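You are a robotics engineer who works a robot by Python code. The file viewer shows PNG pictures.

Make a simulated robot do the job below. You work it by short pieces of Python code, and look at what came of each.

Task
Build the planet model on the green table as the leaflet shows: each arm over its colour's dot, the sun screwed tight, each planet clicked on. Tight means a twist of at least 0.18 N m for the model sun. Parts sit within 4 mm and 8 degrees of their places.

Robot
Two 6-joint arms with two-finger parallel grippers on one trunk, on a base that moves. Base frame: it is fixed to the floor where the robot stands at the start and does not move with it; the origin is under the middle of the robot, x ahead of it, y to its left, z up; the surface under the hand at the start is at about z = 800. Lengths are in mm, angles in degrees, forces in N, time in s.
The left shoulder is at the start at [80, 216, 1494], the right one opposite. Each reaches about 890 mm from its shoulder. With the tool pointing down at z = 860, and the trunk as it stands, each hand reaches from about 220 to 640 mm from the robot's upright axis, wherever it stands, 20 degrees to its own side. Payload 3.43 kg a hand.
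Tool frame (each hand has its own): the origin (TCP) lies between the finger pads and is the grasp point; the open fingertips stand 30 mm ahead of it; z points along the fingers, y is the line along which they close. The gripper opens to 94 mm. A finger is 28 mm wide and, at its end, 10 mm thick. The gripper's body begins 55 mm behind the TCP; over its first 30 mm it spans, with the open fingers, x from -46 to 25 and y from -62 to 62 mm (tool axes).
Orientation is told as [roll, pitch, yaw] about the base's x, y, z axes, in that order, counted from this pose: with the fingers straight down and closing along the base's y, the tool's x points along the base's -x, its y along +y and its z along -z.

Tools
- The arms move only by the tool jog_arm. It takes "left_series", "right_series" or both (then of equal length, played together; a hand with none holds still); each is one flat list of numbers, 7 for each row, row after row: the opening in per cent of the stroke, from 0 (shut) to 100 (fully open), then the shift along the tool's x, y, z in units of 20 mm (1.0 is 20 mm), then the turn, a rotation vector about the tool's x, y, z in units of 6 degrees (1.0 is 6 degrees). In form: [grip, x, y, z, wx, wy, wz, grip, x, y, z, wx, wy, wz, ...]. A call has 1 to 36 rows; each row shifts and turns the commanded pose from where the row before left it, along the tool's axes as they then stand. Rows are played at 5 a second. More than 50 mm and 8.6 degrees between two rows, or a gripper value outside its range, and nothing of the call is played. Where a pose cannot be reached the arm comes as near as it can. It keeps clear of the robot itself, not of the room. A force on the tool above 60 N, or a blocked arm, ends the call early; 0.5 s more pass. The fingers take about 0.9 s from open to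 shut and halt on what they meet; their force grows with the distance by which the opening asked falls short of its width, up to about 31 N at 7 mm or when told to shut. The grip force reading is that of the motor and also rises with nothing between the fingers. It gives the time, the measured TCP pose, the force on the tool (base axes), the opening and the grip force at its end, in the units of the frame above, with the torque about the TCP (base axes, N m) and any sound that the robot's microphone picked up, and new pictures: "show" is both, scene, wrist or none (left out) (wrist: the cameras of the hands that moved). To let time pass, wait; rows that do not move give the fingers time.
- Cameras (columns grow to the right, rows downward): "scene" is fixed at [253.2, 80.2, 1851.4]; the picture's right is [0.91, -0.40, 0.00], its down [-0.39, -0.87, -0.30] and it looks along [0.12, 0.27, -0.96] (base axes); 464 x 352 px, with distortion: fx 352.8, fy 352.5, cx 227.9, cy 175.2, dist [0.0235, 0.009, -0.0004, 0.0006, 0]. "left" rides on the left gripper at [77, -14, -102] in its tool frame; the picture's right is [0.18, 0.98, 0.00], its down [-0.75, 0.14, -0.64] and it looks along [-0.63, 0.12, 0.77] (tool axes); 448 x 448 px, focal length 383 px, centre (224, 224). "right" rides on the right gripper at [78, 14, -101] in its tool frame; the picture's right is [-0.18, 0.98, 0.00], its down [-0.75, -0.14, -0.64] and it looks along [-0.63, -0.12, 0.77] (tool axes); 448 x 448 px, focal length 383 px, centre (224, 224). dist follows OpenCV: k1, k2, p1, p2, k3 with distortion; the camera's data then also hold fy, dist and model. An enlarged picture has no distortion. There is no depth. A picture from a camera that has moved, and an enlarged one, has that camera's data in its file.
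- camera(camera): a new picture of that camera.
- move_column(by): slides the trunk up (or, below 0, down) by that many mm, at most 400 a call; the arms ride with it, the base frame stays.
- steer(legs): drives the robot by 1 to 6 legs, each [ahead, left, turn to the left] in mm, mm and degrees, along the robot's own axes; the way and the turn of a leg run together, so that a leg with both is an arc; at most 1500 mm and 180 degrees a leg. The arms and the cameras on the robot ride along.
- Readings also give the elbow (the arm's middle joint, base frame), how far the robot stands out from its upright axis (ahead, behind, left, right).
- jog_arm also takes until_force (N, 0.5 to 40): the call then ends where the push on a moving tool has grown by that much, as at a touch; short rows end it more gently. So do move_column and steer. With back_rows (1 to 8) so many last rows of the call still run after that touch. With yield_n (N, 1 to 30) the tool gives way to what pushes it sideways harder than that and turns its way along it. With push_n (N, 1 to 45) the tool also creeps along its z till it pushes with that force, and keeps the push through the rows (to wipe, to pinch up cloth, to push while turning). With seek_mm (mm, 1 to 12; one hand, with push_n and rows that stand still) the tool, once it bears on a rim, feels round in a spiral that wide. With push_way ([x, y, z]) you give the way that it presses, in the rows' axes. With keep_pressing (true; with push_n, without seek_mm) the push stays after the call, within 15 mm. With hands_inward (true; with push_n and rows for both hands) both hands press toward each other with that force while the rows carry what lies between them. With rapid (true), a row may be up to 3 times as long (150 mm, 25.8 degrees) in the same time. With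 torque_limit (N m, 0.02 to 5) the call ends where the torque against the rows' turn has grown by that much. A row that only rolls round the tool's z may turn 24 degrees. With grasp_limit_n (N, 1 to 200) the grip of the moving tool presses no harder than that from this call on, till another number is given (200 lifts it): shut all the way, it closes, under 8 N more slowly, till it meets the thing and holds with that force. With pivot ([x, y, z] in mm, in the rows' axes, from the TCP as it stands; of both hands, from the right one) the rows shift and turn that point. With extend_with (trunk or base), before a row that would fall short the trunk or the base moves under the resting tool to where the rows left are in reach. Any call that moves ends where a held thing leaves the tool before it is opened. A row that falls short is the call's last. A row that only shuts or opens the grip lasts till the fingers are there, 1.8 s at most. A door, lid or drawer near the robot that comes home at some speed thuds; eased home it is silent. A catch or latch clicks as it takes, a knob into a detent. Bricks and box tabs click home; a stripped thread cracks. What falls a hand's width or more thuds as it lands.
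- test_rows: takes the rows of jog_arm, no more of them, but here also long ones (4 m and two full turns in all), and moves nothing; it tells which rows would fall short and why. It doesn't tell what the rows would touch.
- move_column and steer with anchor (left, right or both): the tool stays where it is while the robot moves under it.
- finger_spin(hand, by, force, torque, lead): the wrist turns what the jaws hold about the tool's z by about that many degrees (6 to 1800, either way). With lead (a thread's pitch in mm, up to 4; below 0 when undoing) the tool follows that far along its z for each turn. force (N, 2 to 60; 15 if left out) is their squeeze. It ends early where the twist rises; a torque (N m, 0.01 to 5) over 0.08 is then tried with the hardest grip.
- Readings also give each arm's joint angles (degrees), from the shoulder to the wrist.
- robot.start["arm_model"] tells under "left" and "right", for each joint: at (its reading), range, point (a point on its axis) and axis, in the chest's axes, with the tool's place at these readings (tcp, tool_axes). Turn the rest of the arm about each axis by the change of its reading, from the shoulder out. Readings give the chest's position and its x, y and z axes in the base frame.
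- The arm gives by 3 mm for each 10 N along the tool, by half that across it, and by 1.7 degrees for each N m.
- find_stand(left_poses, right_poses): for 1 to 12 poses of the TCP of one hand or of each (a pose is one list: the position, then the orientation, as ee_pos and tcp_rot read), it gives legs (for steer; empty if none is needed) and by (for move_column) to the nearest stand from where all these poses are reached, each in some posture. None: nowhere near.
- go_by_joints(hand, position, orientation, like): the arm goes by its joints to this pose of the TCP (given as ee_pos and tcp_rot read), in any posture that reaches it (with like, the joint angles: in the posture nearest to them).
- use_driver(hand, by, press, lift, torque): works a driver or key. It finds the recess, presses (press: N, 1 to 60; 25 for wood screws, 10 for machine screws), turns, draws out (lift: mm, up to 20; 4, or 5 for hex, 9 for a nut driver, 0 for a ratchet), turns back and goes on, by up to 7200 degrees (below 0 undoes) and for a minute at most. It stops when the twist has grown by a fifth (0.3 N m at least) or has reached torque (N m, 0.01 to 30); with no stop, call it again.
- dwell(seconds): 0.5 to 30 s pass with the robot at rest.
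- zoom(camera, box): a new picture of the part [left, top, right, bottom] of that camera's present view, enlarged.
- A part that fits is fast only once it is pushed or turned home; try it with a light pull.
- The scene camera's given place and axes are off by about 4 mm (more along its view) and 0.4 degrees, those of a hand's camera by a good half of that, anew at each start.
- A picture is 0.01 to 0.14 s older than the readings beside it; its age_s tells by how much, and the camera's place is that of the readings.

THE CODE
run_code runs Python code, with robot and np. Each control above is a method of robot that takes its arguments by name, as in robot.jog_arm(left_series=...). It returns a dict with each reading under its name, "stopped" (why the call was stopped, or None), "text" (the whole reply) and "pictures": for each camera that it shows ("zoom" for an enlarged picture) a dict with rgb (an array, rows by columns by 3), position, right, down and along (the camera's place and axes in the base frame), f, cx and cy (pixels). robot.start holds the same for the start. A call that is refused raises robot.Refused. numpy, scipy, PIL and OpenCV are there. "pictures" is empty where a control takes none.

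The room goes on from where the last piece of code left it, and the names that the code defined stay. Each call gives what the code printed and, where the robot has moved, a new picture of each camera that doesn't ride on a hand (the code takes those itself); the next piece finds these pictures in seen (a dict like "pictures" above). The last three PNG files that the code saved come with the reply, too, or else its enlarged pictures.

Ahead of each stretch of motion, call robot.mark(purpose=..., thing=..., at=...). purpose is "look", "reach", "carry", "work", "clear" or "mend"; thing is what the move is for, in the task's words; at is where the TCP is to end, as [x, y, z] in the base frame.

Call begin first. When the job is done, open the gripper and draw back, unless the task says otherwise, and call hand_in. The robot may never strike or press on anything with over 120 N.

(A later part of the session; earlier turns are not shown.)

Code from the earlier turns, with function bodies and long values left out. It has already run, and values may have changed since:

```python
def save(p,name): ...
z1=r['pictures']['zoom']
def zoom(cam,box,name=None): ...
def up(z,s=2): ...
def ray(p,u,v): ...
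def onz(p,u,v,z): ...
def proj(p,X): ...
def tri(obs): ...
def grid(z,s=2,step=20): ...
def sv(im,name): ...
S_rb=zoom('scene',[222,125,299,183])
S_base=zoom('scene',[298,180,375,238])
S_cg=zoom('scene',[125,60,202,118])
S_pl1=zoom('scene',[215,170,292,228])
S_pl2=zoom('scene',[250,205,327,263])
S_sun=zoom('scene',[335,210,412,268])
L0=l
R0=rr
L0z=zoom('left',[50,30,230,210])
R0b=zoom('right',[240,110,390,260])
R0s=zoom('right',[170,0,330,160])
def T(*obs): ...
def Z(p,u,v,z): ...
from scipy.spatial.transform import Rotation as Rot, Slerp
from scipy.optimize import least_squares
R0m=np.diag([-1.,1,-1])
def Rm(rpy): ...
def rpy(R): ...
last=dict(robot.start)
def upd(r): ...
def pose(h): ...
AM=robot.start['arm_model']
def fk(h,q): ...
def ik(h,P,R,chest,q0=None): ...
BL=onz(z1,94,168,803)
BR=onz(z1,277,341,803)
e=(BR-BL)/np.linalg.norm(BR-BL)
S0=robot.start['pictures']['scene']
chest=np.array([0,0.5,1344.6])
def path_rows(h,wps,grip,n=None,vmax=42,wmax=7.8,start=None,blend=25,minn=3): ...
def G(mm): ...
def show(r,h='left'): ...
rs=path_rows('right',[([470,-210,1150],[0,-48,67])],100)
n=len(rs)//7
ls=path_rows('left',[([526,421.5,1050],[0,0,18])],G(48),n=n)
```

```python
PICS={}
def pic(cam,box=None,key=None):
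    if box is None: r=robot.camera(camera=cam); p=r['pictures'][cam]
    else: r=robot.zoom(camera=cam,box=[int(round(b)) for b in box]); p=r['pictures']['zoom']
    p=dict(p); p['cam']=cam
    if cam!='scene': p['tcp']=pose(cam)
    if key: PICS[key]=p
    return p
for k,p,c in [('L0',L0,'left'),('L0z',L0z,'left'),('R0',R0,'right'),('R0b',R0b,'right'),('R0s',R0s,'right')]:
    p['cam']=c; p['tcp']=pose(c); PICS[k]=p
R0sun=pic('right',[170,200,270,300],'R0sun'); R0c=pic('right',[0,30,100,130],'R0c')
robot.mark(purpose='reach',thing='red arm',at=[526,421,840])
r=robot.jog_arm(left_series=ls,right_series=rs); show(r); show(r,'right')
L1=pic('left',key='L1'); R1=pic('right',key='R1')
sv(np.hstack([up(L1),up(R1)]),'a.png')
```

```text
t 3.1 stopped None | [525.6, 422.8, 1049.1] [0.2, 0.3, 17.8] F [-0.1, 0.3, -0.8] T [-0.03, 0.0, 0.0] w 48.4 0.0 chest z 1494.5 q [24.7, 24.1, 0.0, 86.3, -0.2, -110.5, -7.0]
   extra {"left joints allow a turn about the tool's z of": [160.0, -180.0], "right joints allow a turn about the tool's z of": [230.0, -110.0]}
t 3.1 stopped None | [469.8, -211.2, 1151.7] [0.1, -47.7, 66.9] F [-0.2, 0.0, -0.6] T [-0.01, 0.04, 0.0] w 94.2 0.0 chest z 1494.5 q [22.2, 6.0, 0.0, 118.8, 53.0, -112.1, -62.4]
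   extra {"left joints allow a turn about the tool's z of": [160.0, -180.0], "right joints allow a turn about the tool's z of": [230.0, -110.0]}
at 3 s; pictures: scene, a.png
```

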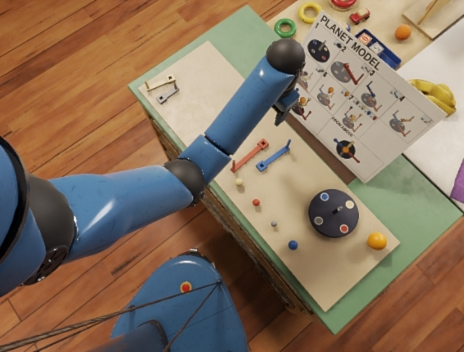

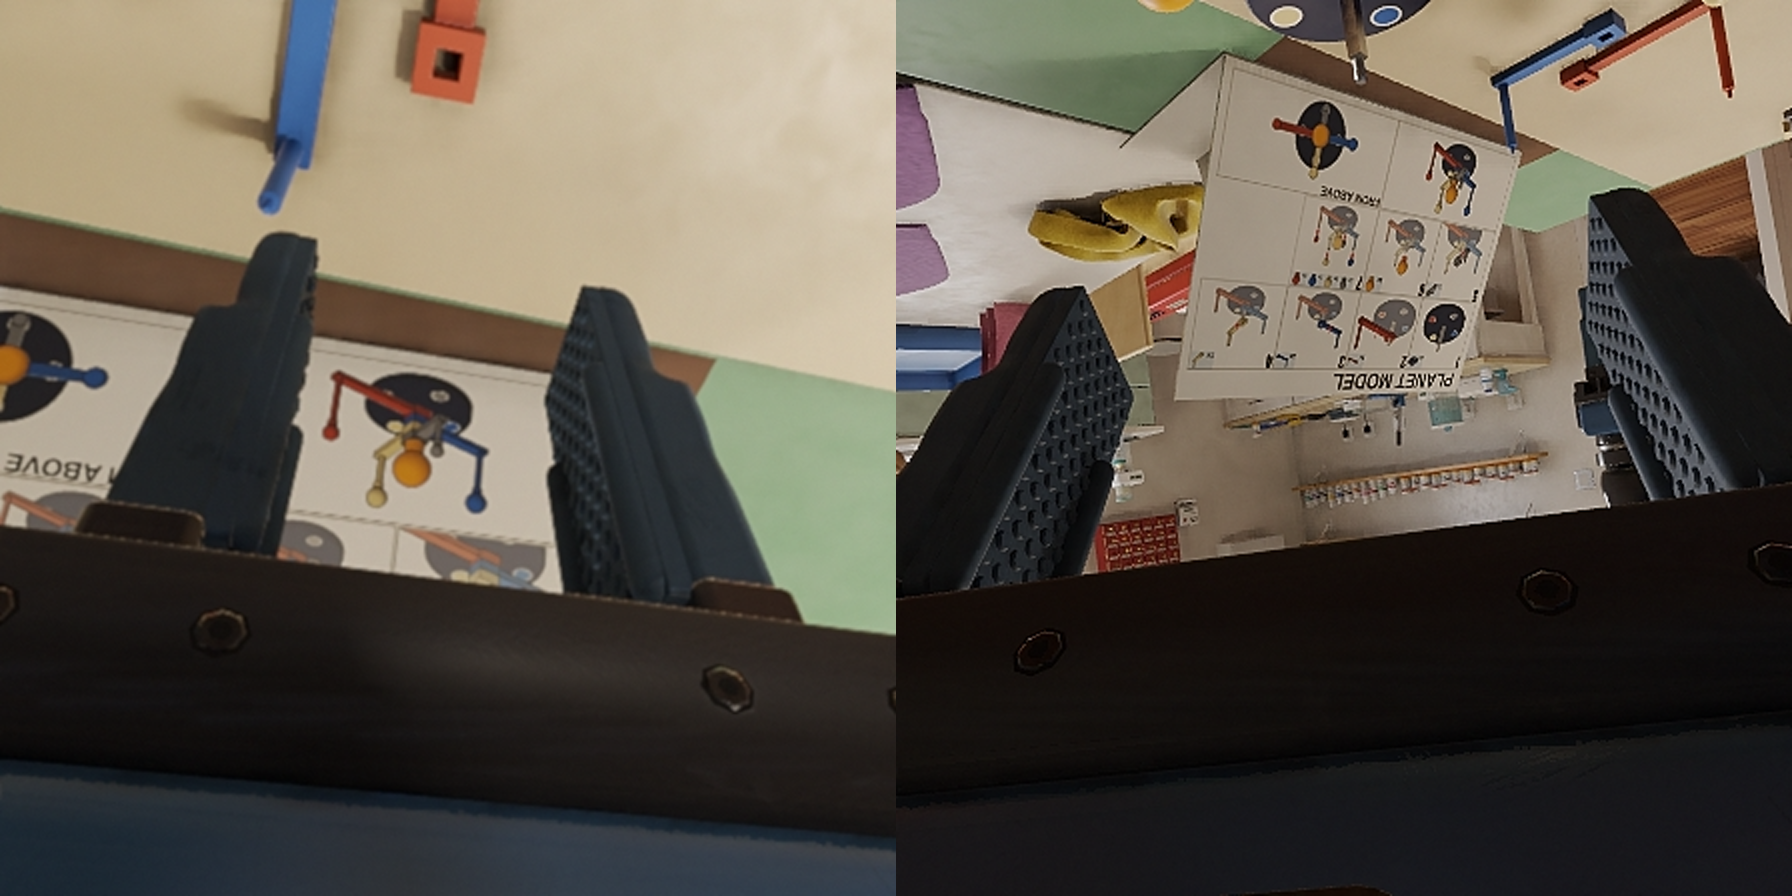

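```python
L1z=pic('left',[120,0,250,130],'L1z'); R1a=pic('right',[170,0,270,100],'R1a'); R1b=pic('right',[290,0,430,140],'R1b')
S_base2=pic('scene',[296,184,373,242],'S_base2')
r=robot.move_column(by=-150); show(r); show(r,'right')
L2=pic('left',key='L2'); R2=pic('right',key='R2')
sv(np.hstack([up(L2),up(R2)]),'a.png')
sv(np.hstack([up(L1z),up(R1b)]),'b.png')
def zat(cam,X,half,key=None):
    p=pic(cam); u,v=proj(p,X); W=p['rgb'].shape[1];H=p['rgb'].shape[0]; hy=half*H/W
    u=np.clip(u,half,W-half); v=np.clip(v,hy,H-hy)
    return pic(cam,[u-half,v-hy,u+half,v+hy],key)
R2b=zat('right',[618,142,845],70,'R2b'); L2z=zat('left',[526,421,820],50,'L2z')
sv(np.hstack([up(L2z),up(R2b)]),'c.png')
```

```text
t 5.5 stopped None | [526.0, 422.1, 899.9] [0.2, 0.2, 17.8] F [0.0, 0.3, -0.2] T [-0.02, 0.02, -0.05] w 48.4 0.1 chest z 1344.1 q [24.8, 24.2, 0.0, 86.4, -0.2, -110.6, -7.1]
t 5.5 stopped None | [469.4, -209.7, 1001.1] [0.0, -47.8, 66.9] F [0.5, 0.4, 0.9] T [0.02, 0.02, 0.03] w 94.2 0.0 chest z 1344.1 q [22.2, 6.1, 0.0, 118.8, 53.0, -112.1, -62.2]
at 6 s; pictures: scene, a.png, b.png, c.png
```

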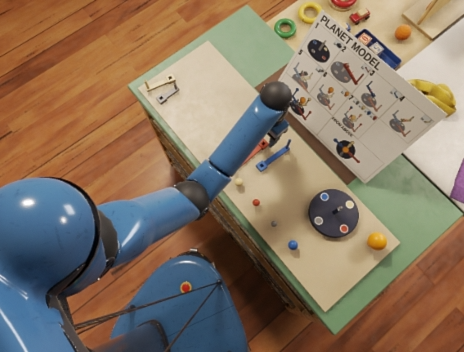

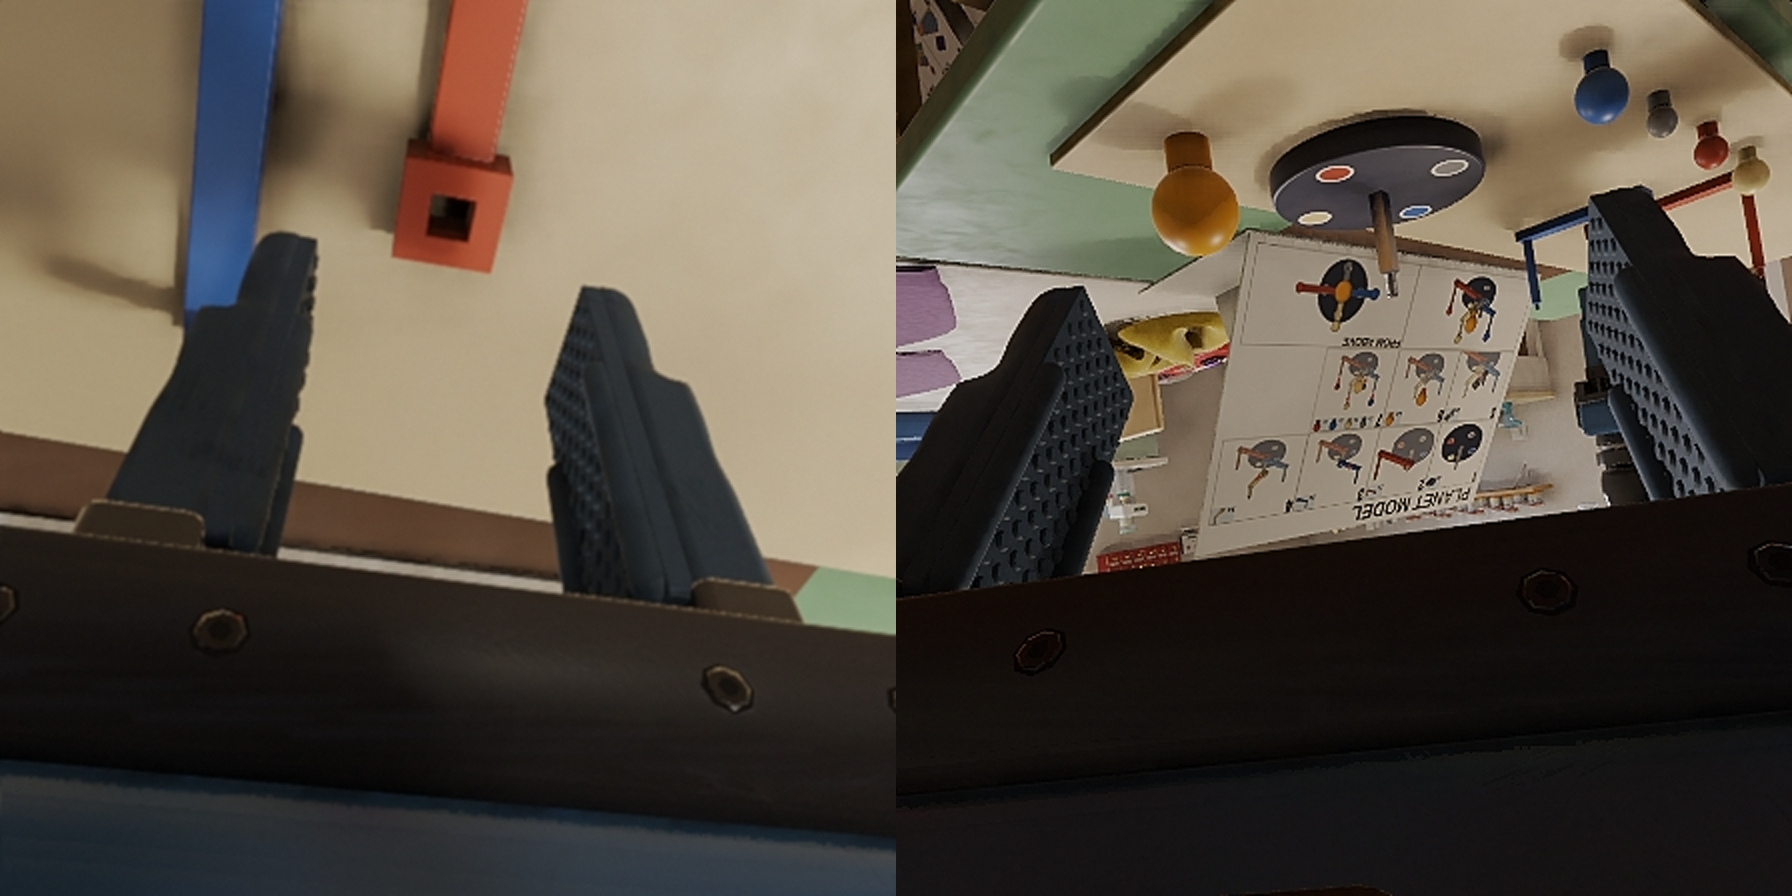

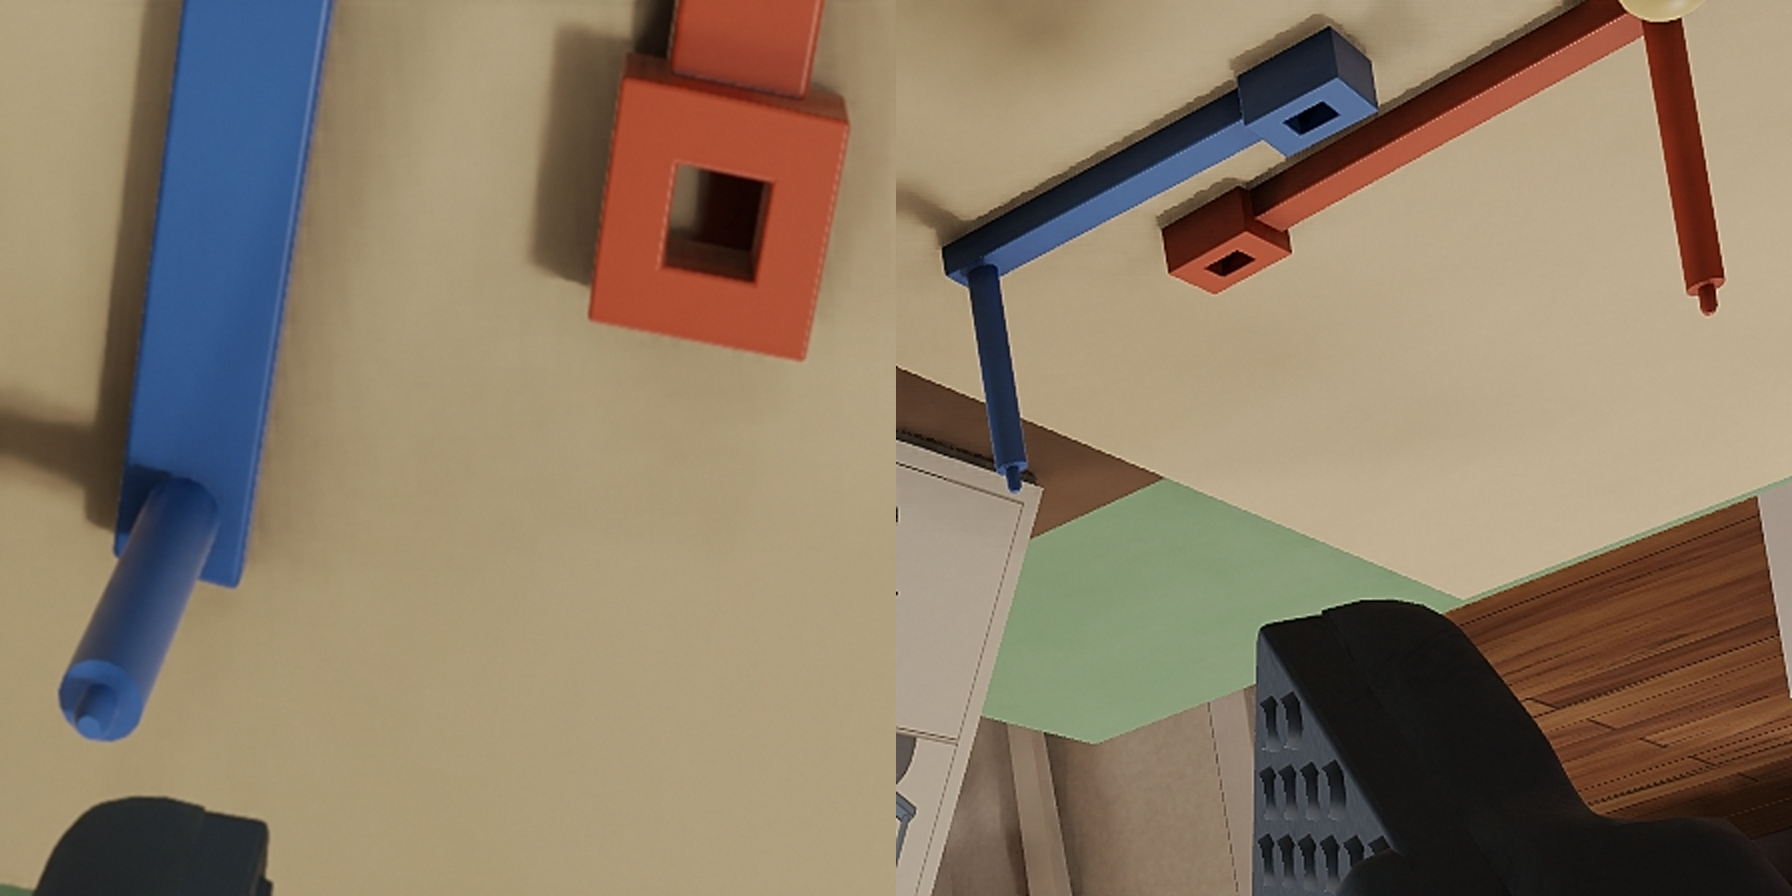

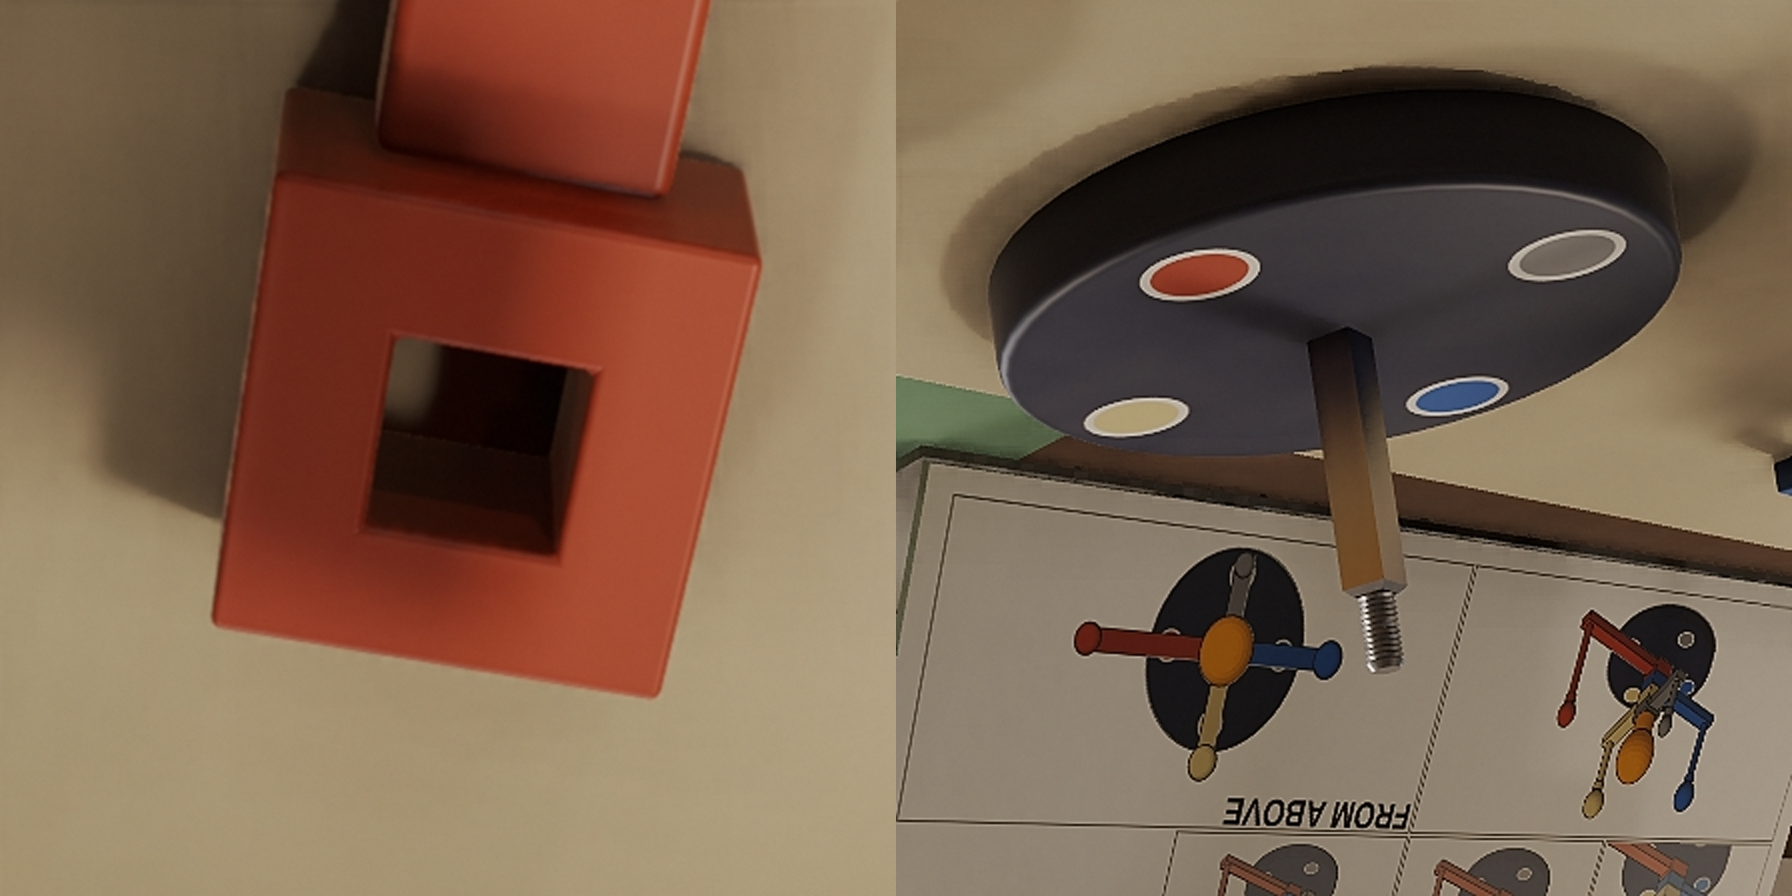

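```python
R2p=pic('right',[328,10,448,130],'R2p'); R2s=pic('right',[65,35,185,155],'R2s'); R2t=pic('right',[285,90,360,165],'R2t')
sv(np.hstack([up(R2p),up(R2s)]),'a.png')
sv(np.hstack([up(R1a),up(R0s)]),'b.png')
def pad(im,H=896):
    return np.vstack([im,np.zeros((H-im.shape[0],im.shape[1],3),np.uint8)])
sv(np.hstack([pad(up(S_base2)),up(R0c)]),'c.png')
```

```text
at 6 s; pictures: a.png, b.png, c.png
```

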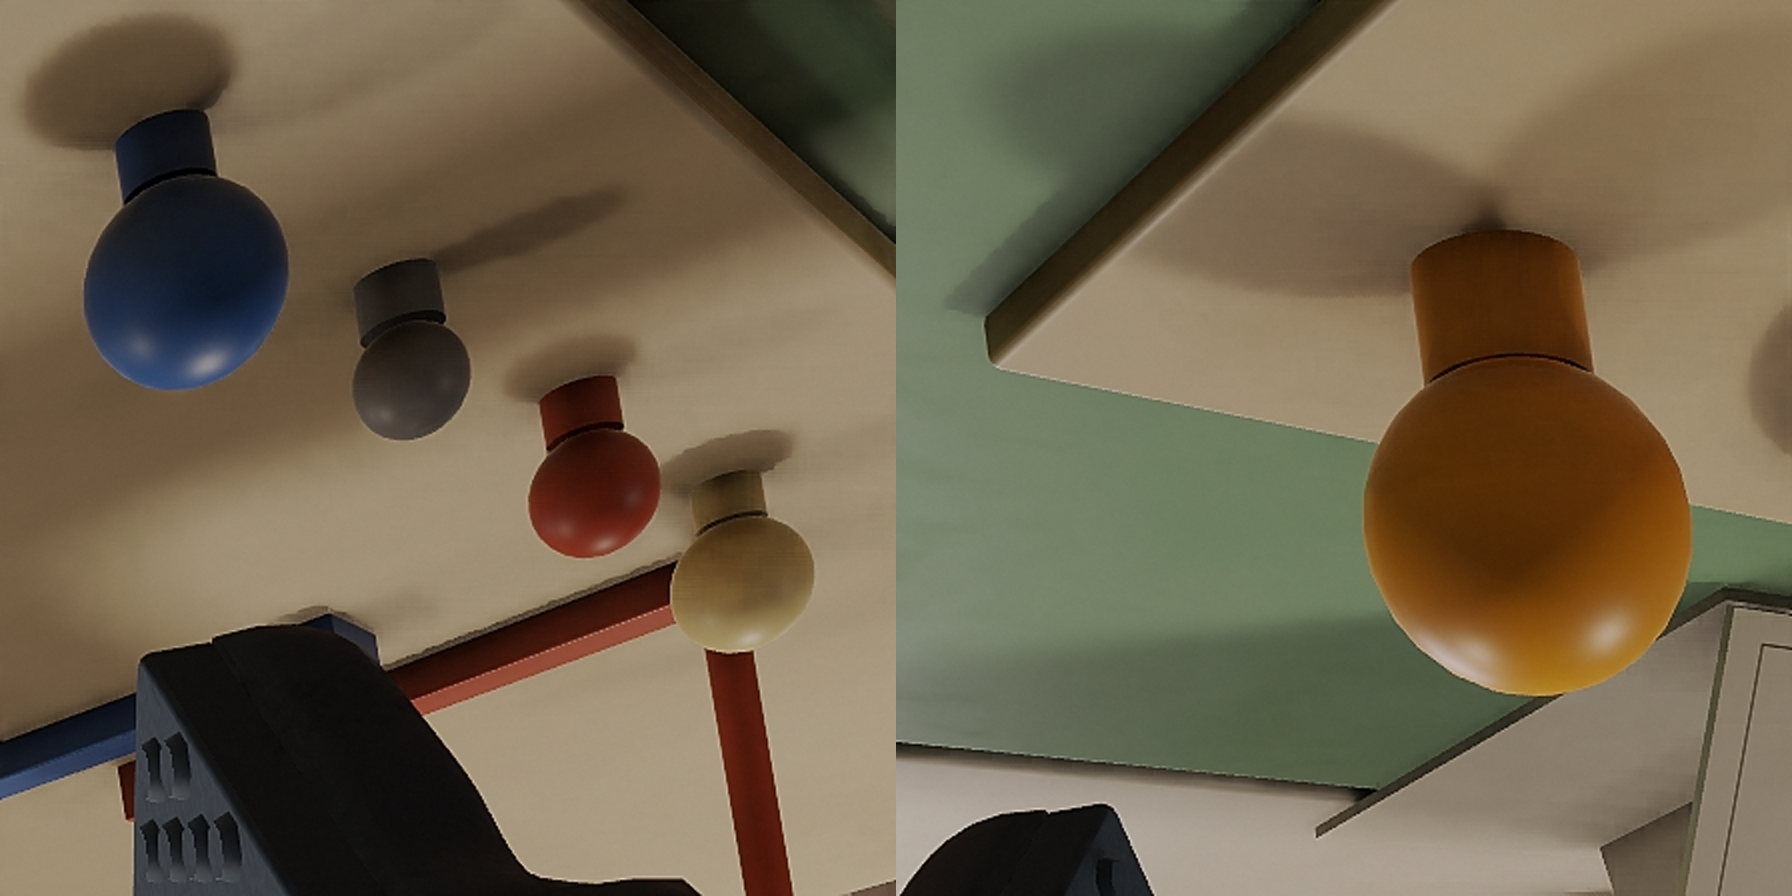

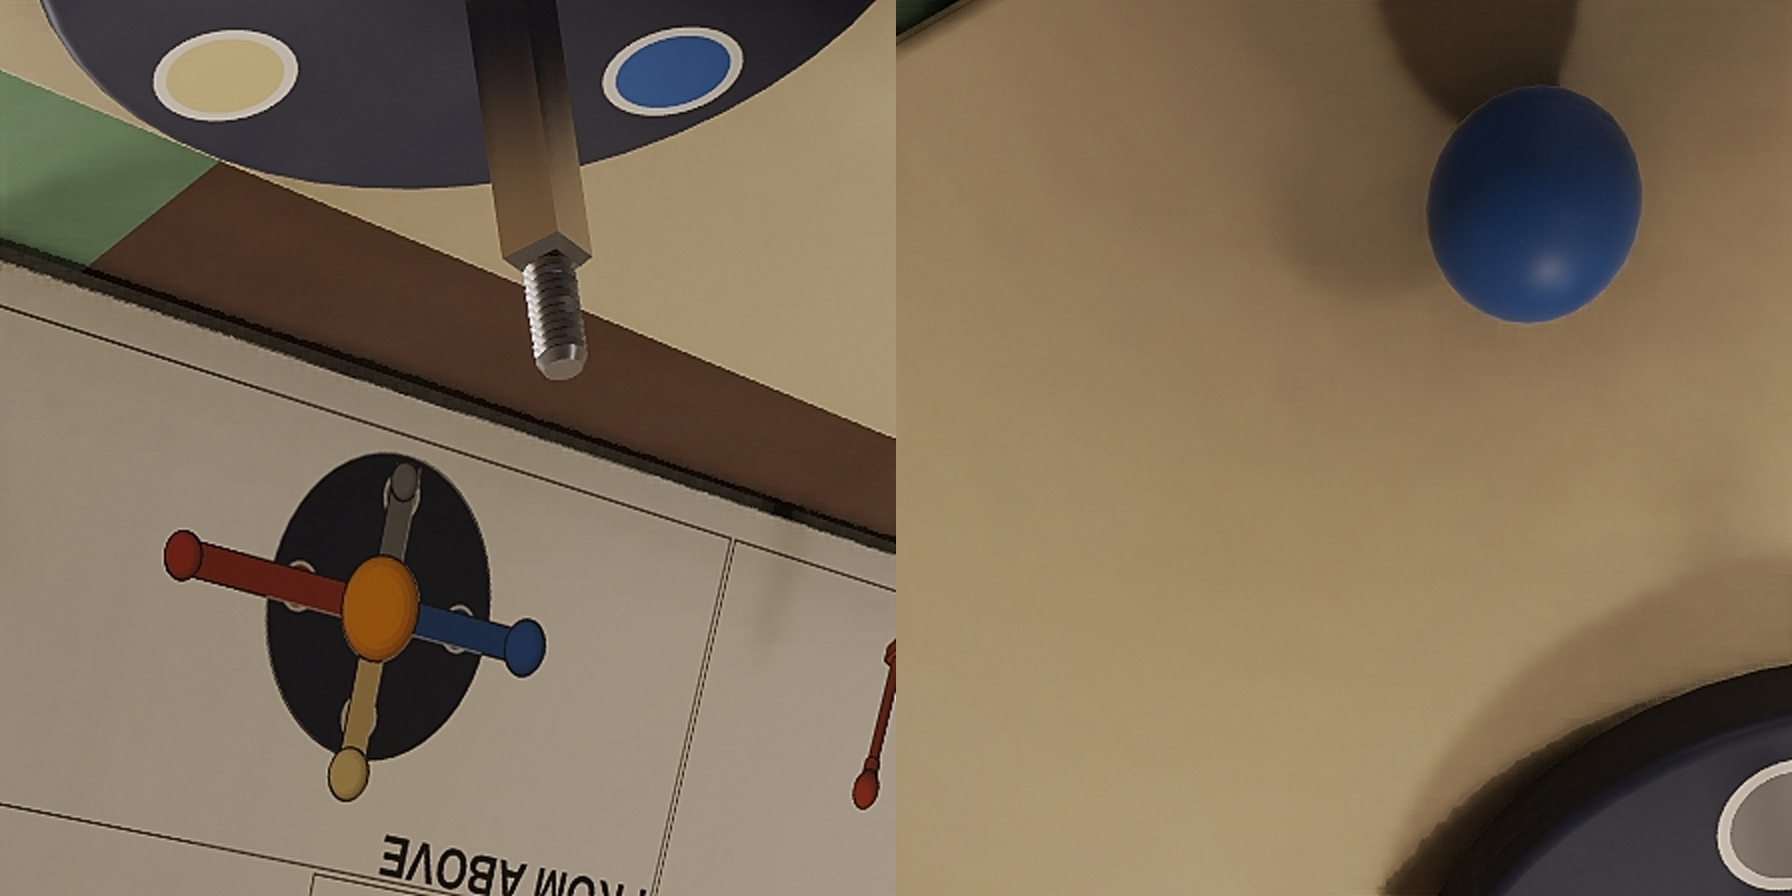

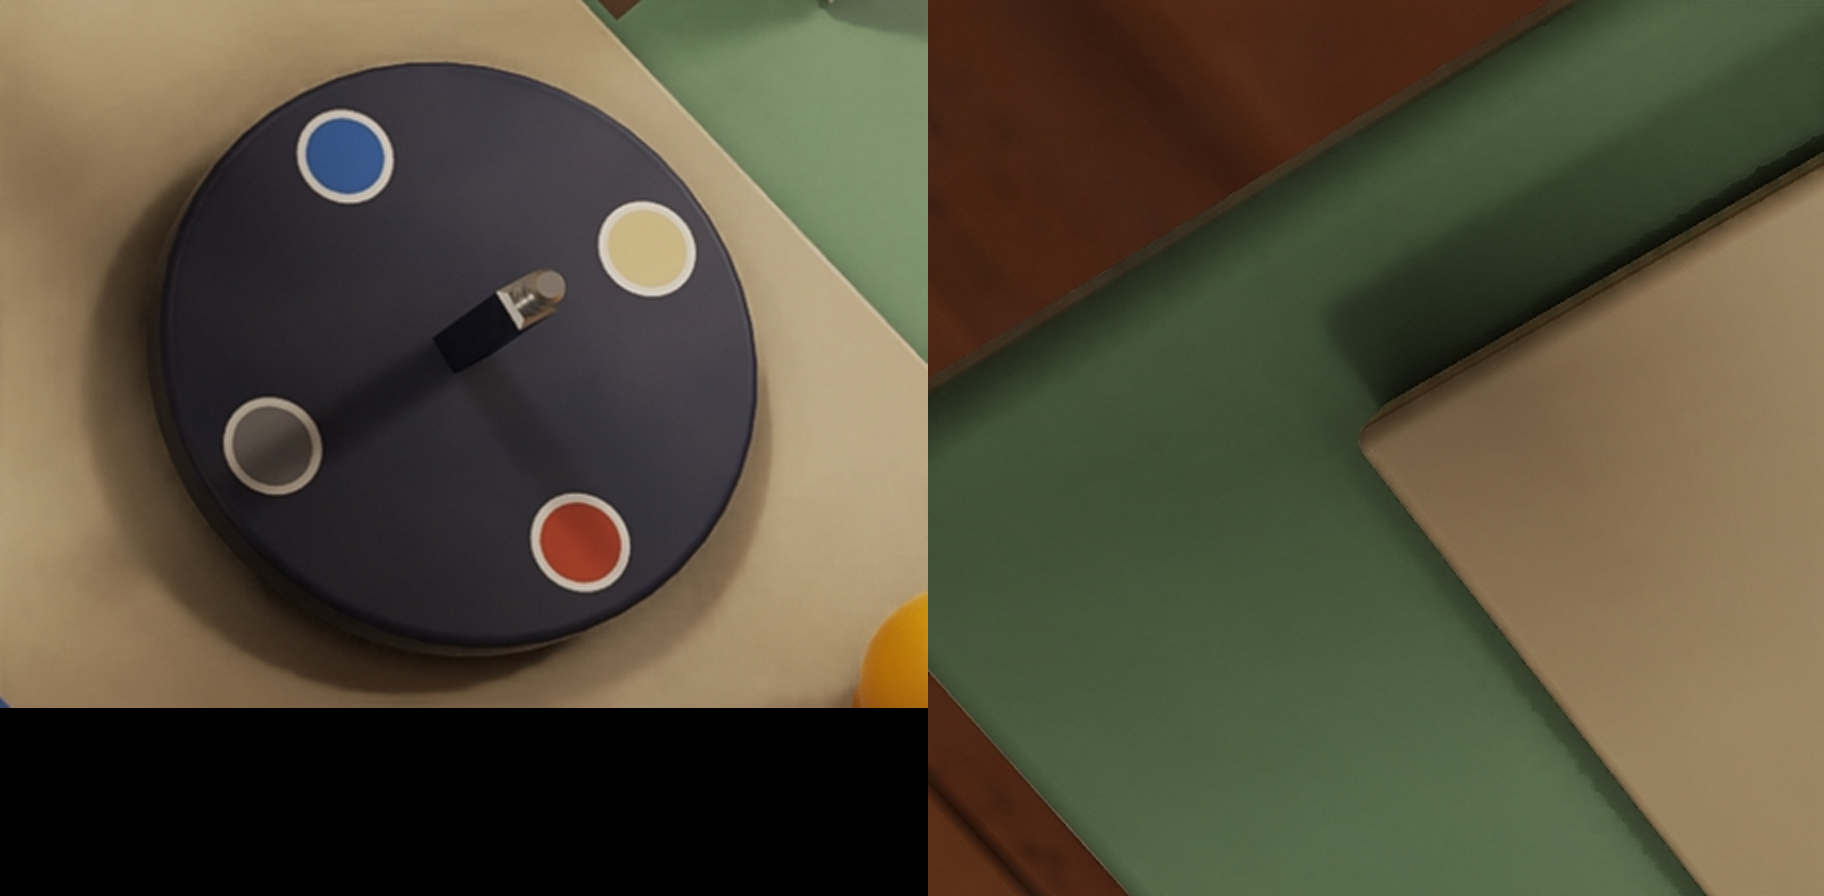

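```python
for k,p in [('S_rb',S_rb),('S_base',S_base),('S_cg',S_cg),('S_pl1',S_pl1),('S_pl2',S_pl2),('S_sun',S_sun)]:
    p['cam']='scene'; PICS[k]=p
OBS=[]
def add(key,off=0,sig=1.5,**pts):
    for n,(u,v) in pts.items():
        OBS[:]=[o for o in OBS if not(o[0]==key and o[1]==n)]
        OBS.append((key,n,(u-off)/2,v/2,sig/2))
add('S_rb',rA=(499,161),rB=(566,229),rC=(494,287),rD=(427,221),bA=(486,428),bB=(549,499),bC=(470,559),bD=(408,486),bpin=(818,183),rpin=(142,430))
add('L0z',rC=(486,402),rD=(622,385),rA=(651,512),rB=(519,528),bC=(110,120),bD=(262,111),bA=(297,266),bB=(152,273),bpin=(265,883))
add('L1z',rC=(622,78),rD=(851,121),rA=(805,361),rB=(589,319),bpin=(88,723))
add('L2z',sig=2.5,rC=(276,174),rD=(763,261),rA=(659,699),rB=(212,626))
add('R1b',896,rB=(1169,272),rC=(1247,229),rD=(1291,251),rA=(1215,294),bC=(1339,78),bD=(1378,107),bA=(1286,157),bB=(1246,129),bpin=(1015,489),rpin=(1708,311))
add('S_base2',dB=(345,156),dC=(647,248),dR=(580,542),dG=(272,445),stud=(549,285))
add('R0b',dG=(537,223),dR=(238,565),dC=(574,737),stud=(669,797))
add('R1a',dC=(225,75),dB=(673,72),stud=(561,368))
add('R2b',896,dR=(1200,275),dG=(1567,255),dB=(1457,396),dC=(1136,417),stud=(1385,668))
add('S_pl1',pC=(288,151),pR=(496,396),pG=(711,650)); add('S_pl2',928,pB=(1446,488)); add('S_sun',sun=(509,1090-708),m2=(789,1104-708))
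add('R2p',pB=(186,283),pG=(411,380),pR=(594,493),pC=(742,584)); add('R2s',896,sig=2.5,sun=(1528,526),m2=(992,366)); add('R0s',896,pB=(1534,205))
def pid(p): return (p['cam'],)+tuple(np.round(p['position'],1))
def Rc(p): 
    M=np.array([p['right'],p['down'],p['along']]).T; U,_,V=np.linalg.svd(M); return U@V
CAL={c:np.zeros(6) for c in('scene','left','right')}; PN={}; LM={}
def corr(p,cal=None,pn=None):
    cal=CAL if cal is None else cal; pn=PN if pn is None else pn
    c=cal[p['cam']]; R=Rc(p); pos=np.array(p['position'])+R@c[:3]; R=R@Rot.from_rotvec(np.radians(c[3:])).as_matrix()
    d=pn.get(pid(p))
    if d is not None:
        Rd=Rot.from_rotvec(np.radians(d[3:])).as_matrix(); t=p['tcp'][0]; pos=t+d[:3]+Rd@(pos-t); R=Rd@R
    q=dict(p); q.update(position=pos,right=R[:,0],down=R[:,1],along=R[:,2]); return q
CONS=[lambda L:[(L[a][2]-L[b][2])/0.15 for a,b in [('dB','dC'),('dC','dR'),('dR','dG'),('rA','rB'),('rB','rC'),('rC','rD'),('rA','bA'),('bA','bB'),('bB','bC'),('bC','bD')]],
      lambda L:list(((L['dB']+L['dC']+L['dR']+L['dG'])/4-L['stud'])[:2]/0.15)]
def BA(verbose=True):
    names=sorted({o[1] for o in OBS}); pids=sorted({pid(PICS[o[0]]) for o in OBS if PICS[o[0]]['cam']!='scene'})
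    for n in names:
        if n not in LM:
            ob=[(corr(PICS[o[0]]),o[2],o[3]) for o in OBS if o[1]==n]
            LM[n]=tri(ob)[0] if len(ob)>1 else onz(*ob[0],820)
    cams=['scene','left','right']
    x0=np.r_[np.concatenate([CAL[c] for c in cams]),np.concatenate([PN.get(i,np.zeros(6)) for i in pids]),np.concatenate([LM[n] for n in names])]
    keys=sorted({o[0] for o in OBS})
    def un(x):
        cal={c:x[6*i:6*i+6] for i,c in enumerate(cams)}; pn={p:x[18+6*i:24+6*i] for i,p in enumerate(pids)}; o=18+6*len(pids)
        return cal,pn,{n:x[o+3*i:o+3*i+3] for i,n in enumerate(names)}
    def f(x):
        cal,pn,L=un(x); P={k:corr(PICS[k],cal,pn) for k in keys}; r=[]
        for k,n,u,v,s in OBS: r+=list((proj(P[k],L[n])-[u,v])/s)
        r+=list(cal['scene']/[3,3,5,.3,.3,.3])
        for c in cams[1:]: r+=list(cal[c]/[1.5,1.5,2.5,.18,.18,.18])
        for p in pids: r+=list(pn[p]/[.5,.5,.5,.06,.06,.06])
        for c in CONS: r+=c(L)
        return np.array(r)
    s=least_squares(f,x0,loss='soft_l1',f_scale=2); cal,pn,L=un(s.x); CAL.update(cal); PN.update(pn); LM.update(L)
    C=np.linalg.pinv(s.jac.T@s.jac); sd=un(np.sqrt(np.diag(C)))
    r=s.fun[:2*len(OBS)].reshape(-1,2)
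    print('rms',np.sqrt((r**2).mean()),'bad',[(o[0],o[1],np.round(e,1).tolist()) for o,e in zip(OBS,r) if np.abs(e).max()>2.5])
    if verbose:
        for c in cams: print(c,cal[c],sd[0][c])
        for p in pids: print(p[0],np.array(p[1:]),pn[p])
        for n in names: print(n,L[n],sd[2][n])
BA()
```

```text
rms 0.5353631415537284 bad []
scene [ 1.91 -0.03  4.2   0.   -0.24  0.16] [2.31 2.3  2.55 0.12 0.13 0.12]
left [ 1.67 -1.08 -0.56  0.12  0.01  0.04] [1.24 1.13 1.36 0.14 0.14 0.13]
right [ 0.6   2.67 -0.56 -0.31  0.04  0.1 ] [0.97 1.42 1.09 0.12 0.11 0.1 ]
left [ 363.8  446.1 1152.3] [ 0.08 -0.3   0.4  -0.01 -0.02 -0.  ]
left [ 457.6  384.2 1002.5] [ 0.19  0.24 -0.17  0.   -0.   -0.  ]
left [ 458.6  384.1 1150.6] [-0.62  0.11 -0.27 -0.    0.03  0.  ]
right [ 377.7   75.8 1130.8] [ 0.29 -0.03  0.2   0.02 -0.03 -0.  ]
right [ 404.3 -322.4 1012.7] [ 0.35 -0.21 -0.22 -0.04 -0.01 -0.06]
right [ 405.2 -322.4 1161. ] [-0.45  0.19  0.11  0.03  0.01  0.04]
bA [495.67 373.57 823.38] [0.91 1.13 1.5 ]
bB [501.48 349.32 823.42] [0.9  1.11 1.5 ]
bC [476.81 343.61 823.36] [0.89 1.1  1.49]
bD [470.92 367.83 823.26] [0.9  1.13 1.5 ]
bpin [583.22 380.93 883.22] [0.97 1.1  1.51]
dB [613.   194.07 827.7 ] [0.81 0.95 1.33]
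dC [668.7  143.86 827.68] [0.86 0.93 1.32]
dG [563.07 138.22 827.63] [0.75 0.89 1.31]
dR [618.92  88.28 827.66] [0.81 0.9  1.31]
m2 [752.54 -11.79 809.21] [1.09 1.04 1.44]
pB [462.68 105.31 831.19] [0.73 0.89 1.28]
pC [399.49 336.78 830.37] [0.92 1.17 1.52]
pG [441.7  182.65 826.16] [0.78 0.98 1.34]
pR [420.64 259.87 828.2 ] [0.84 1.05 1.42]
rA [530.26 438.82 823.35] [0.96 1.21 1.51]
rB [538.16 414.51 823.31] [0.95 1.15 1.52]
rC [514.11 406.65 823.29] [0.94 1.14 1.52]
rD [506.06 430.92 823.29] [0.95 1.19 1.53]
rpin [403.95 385.04 897.13] [0.94 1.23 1.51]
stud [616.06 141.12 897.84] [0.78 0.89 1.26]
sun [676.36  20.39 850.16] [0.91 0.98 1.35]
at 6 s; pictures: none, as the robot has not moved
```

```python
def go(h,wps,grip,kw={},**k):
    rows=path_rows(h,wps,grip,**k)
    r=robot.jog_arm(**{h+'_series':rows},**kw); show(r,h); return r
robot.mark(purpose='reach',thing='red arm',at=[522.1,422.7,842.5])
go('left',[([522.1,422.7,842.5],[0,0,18.1])],G(48),vmax=25)
L3=pic('left',key='L3'); L3z=zat('left',[522,422.7,820],85,'L3z')
sv(np.hstack([up(L3),up(L3z)]),'a.png')
R3=zat('right',[522,422,835],38,'R3'); S3=zat('scene',[522,422,835],38)
sv(np.hstack([up(R3),pad(up(S3))]),'b.png')
```

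```text
t 6.9 stopped None | [522.6, 422.4, 842.5] [-0.2, 0.0, 18.5] F [0.4, -0.3, 0.2] T [0.0, 0.01, 0.02] w 48.4 0.1 chest z 1344.0 q [25.1, 21.9, 0.0, 79.5, 0.2, -101.2, -6.8]
   extra {"left joints allow a turn about the tool's z of": [160.0, -170.0]}
at 7 s; pictures: scene, a.png, b.png
```

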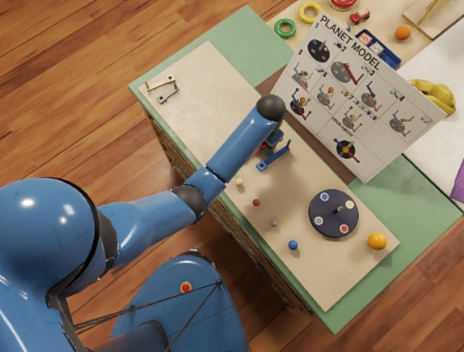

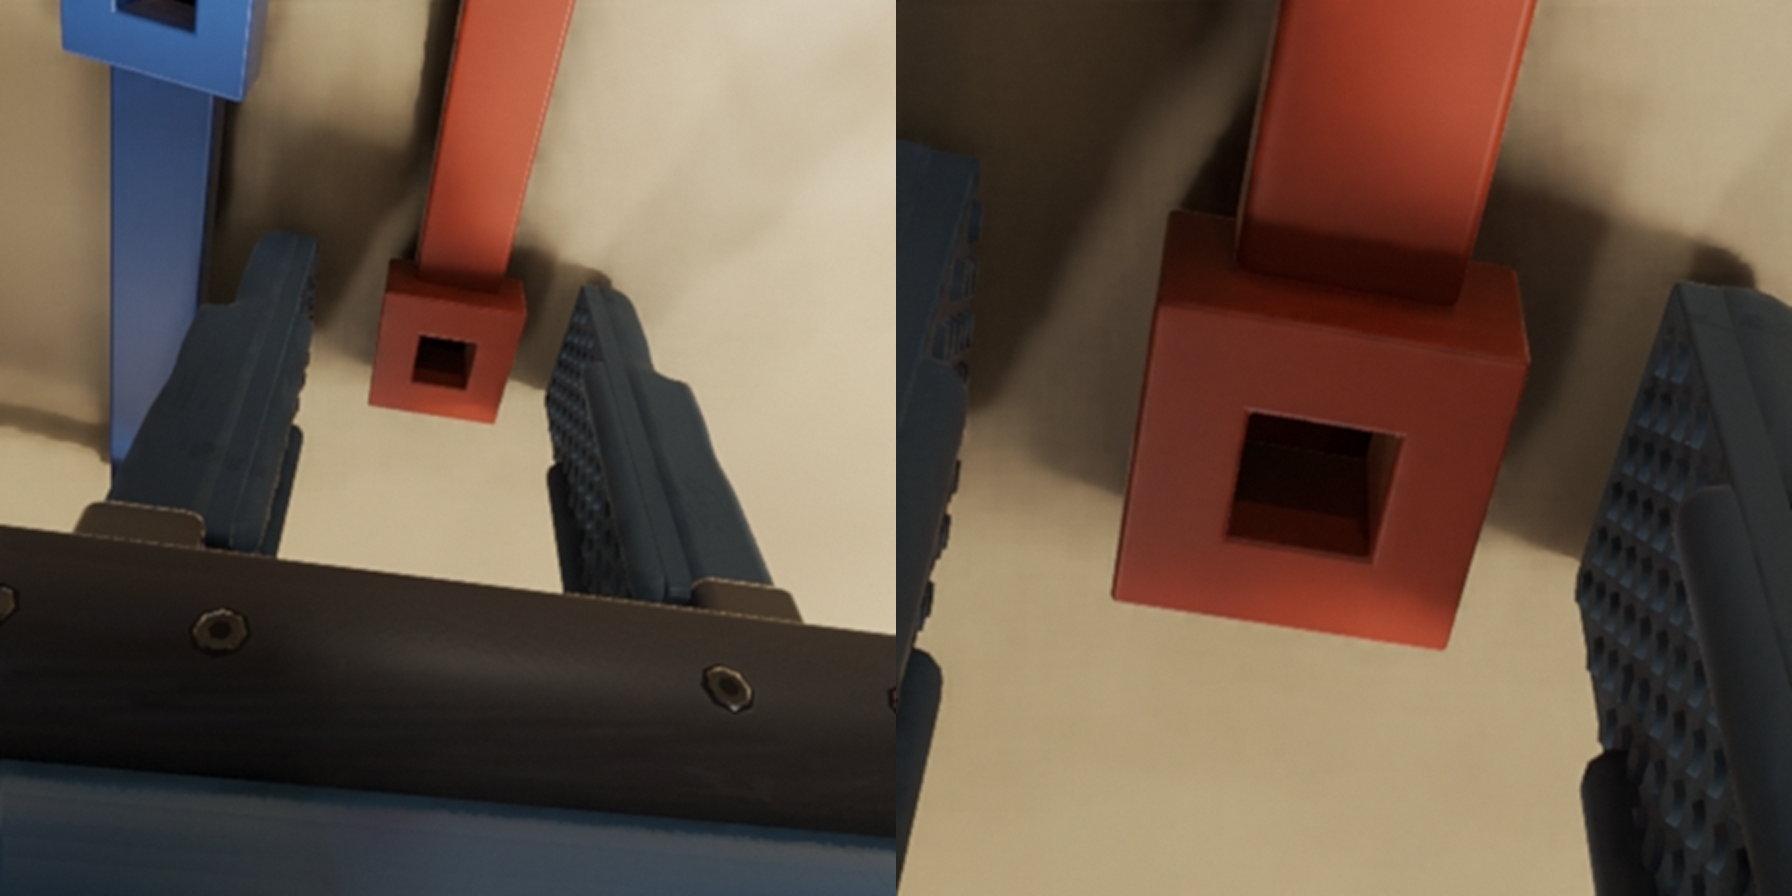

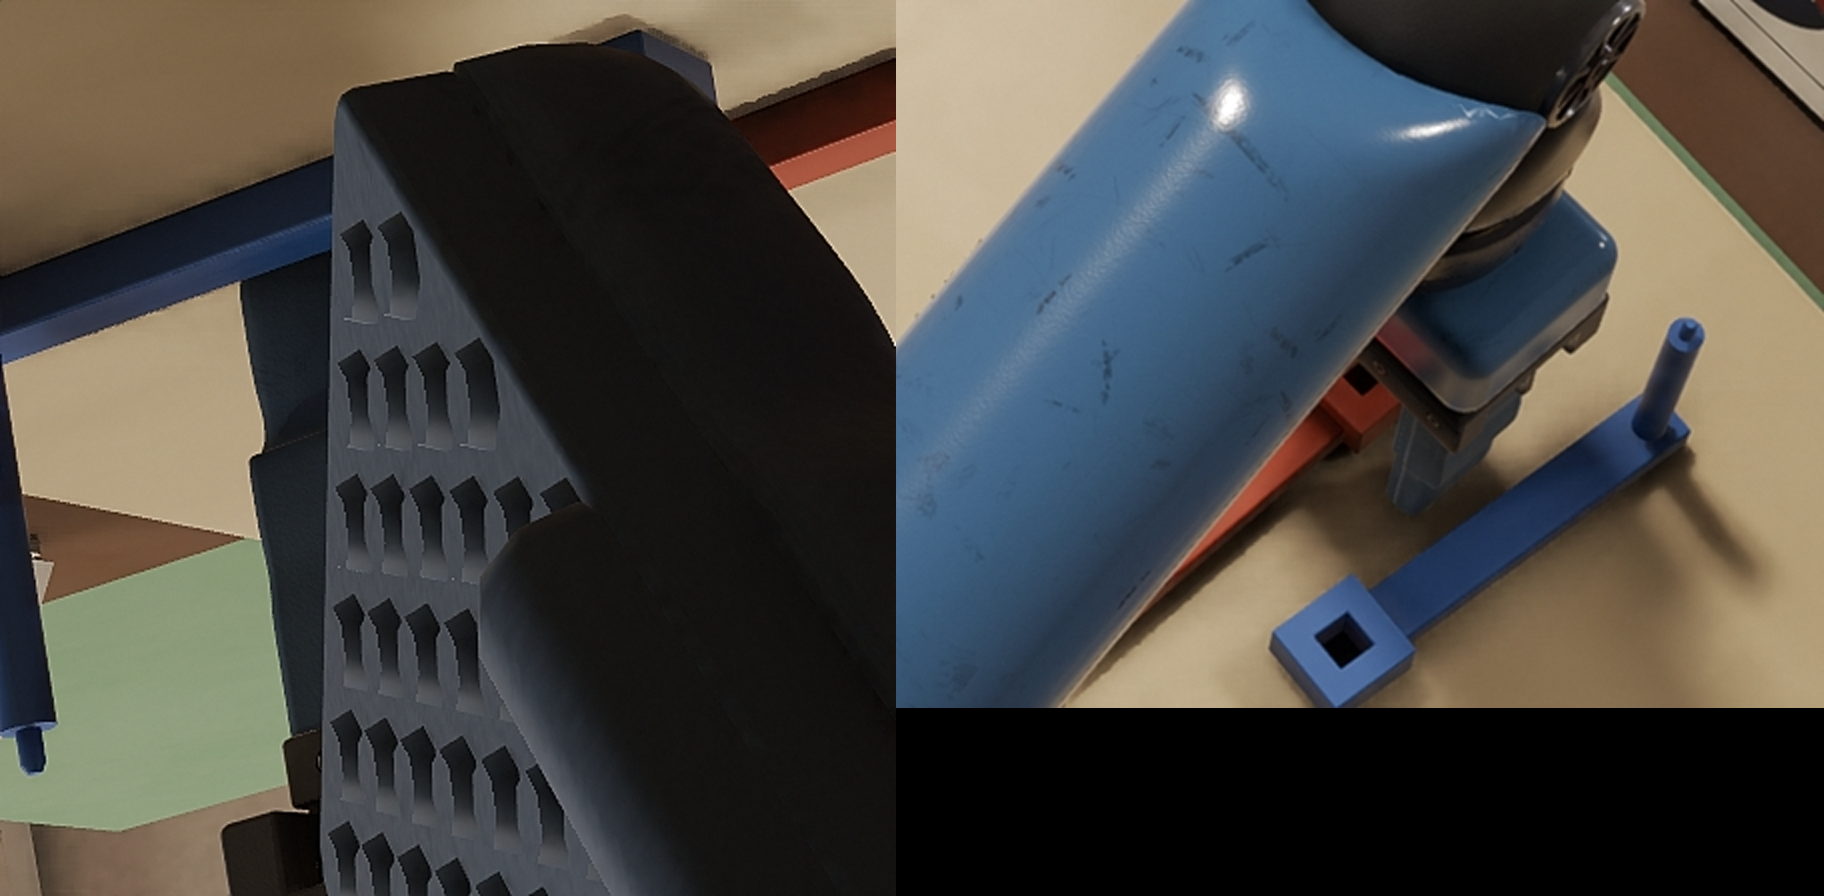

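```python
add('L3z',896,sig=2.5,rC=(1156,306),rD=(1531,363),rA=(1447,650),rB=(1112,598))
add('L3',sig=1.5,bB=(62,48),bA=(243,101))
BA()
def totool(p,X): return p['tcp'][1].T@(np.array(X)-p['tcp'][0])
def toolcam(p):
    q=corr(p,pn={}); t,R=p['tcp']
    q.update(position=R.T@(q['position']-t),right=R.T@q['right'],down=R.T@q['down'],along=R.T@q['along']); return q
def onaxis(p,u,v,ax,val):
    o,d=ray(p,u,v); return o+d*(val-o[ax])/d[ax]
tc=toolcam(L3z); print(tc['position'])
print('tip near',onaxis(tc,(1681-896)/2,286/2,2,30),'tip far',onaxis(tc,(1577-896)/2,585/2,2,30),'left tip',onaxis(tc,(979-896)/2,158/2,2,30))
hub=np.mean([LM[k] for k in ('rA','rB','rC','rD')],0); print(hub,totool(L3z,hub))
q=corr(L3z)
for u,v,k in [(1171,211,'rC'),(1516,269,'rD')]:
    o,d=ray(q,(u-896)/2,v/2); t=((LM[k]-o)[:2]@d[:2])/(d[:2]@d[:2]); print(o+t*d,LM[k])
```

```text
rms 0.5820740871346745 bad []
scene [ 2.01 -0.08  3.94  0.   -0.24  0.17] [2.32 2.3  2.47 0.12 0.13 0.12]
left [ 1.9  -0.89 -0.74  0.11 -0.01  0.02] [1.21 1.07 1.31 0.12 0.12 0.12]
right [ 0.55  2.82 -0.63 -0.3   0.03  0.1 ] [0.97 1.43 1.08 0.12 0.11 0.1 ]
left [ 363.8  446.1 1152.3] [ 0.02 -0.31  0.34 -0.01 -0.01 -0.01]
left [453.3 383.6 944.1] [-0.03  0.35  0.21  0.01 -0.01  0.  ]
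left [ 457.6  384.2 1002.5] [ 0.26  0.04 -0.27 -0.   -0.    0.  ]
left [ 458.6  384.1 1150.6] [-0.58  0.01 -0.32 -0.01  0.03  0.  ]
right [ 377.7   75.8 1130.8] [ 0.31 -0.04  0.18  0.02 -0.03 -0.01]
right [ 404.3 -322.4 1012.7] [ 0.34 -0.24 -0.23 -0.04 -0.01 -0.06]
right [ 405.2 -322.4 1161. ] [-0.45  0.19  0.12  0.03  0.01  0.04]
bA [495.81 373.79 823.27] [0.9  1.08 1.45]
bB [501.52 349.06 823.33] [0.89 1.06 1.44]
bC [476.9  343.56 823.27] [0.89 1.07 1.44]
bD [471.01 367.8  823.18] [0.9  1.1  1.45]
bpin [583.4  380.92 883.18] [0.95 1.08 1.48]
dB [613.11 193.97 827.67] [0.81 0.95 1.29]
dC [668.82 143.75 827.65] [0.85 0.92 1.29]
dG [563.16 138.12 827.61] [0.75 0.89 1.28]
dR [619.02  88.17 827.63] [0.8  0.9  1.28]
m2 [752.64 -11.95 809.21] [1.09 1.04 1.42]
pB [462.74 105.21 831.19] [0.73 0.9  1.25]
pC [399.57 336.77 830.31] [0.91 1.14 1.47]
pG [441.77 182.58 826.14] [0.77 0.98 1.31]
pR [420.72 259.82 828.15] [0.83 1.04 1.38]
rA [530.38 438.83 823.23] [0.95 1.14 1.45]
rB [538.3  414.48 823.2 ] [0.94 1.11 1.46]
rC [514.3  406.61 823.21] [0.93 1.1  1.46]
rD [506.16 430.92 823.21] [0.94 1.13 1.47]
rpin [404.05 385.05 897.07] [0.93 1.2  1.47]
stud [616.17 141.02 897.84] [0.77 0.89 1.24]
sun [676.45  20.25 850.17] [0.91 0.98 1.33]
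[  79.51  -13.5  -101.54]
tip near [15.31 24.43 30.  ] tip far [-11.94  23.98  30.  ] left tip [ 16.02 -26.11  30.  ]
[522.29 422.71 823.21] [ 0.2   0.46 19.29]
[514.28 406.66 809.69] [514.3  406.61 823.21]
[506.2  430.87 809.57] [506.16 430.92 823.21]
at 7 s; pictures: none, as the robot has not moved
```

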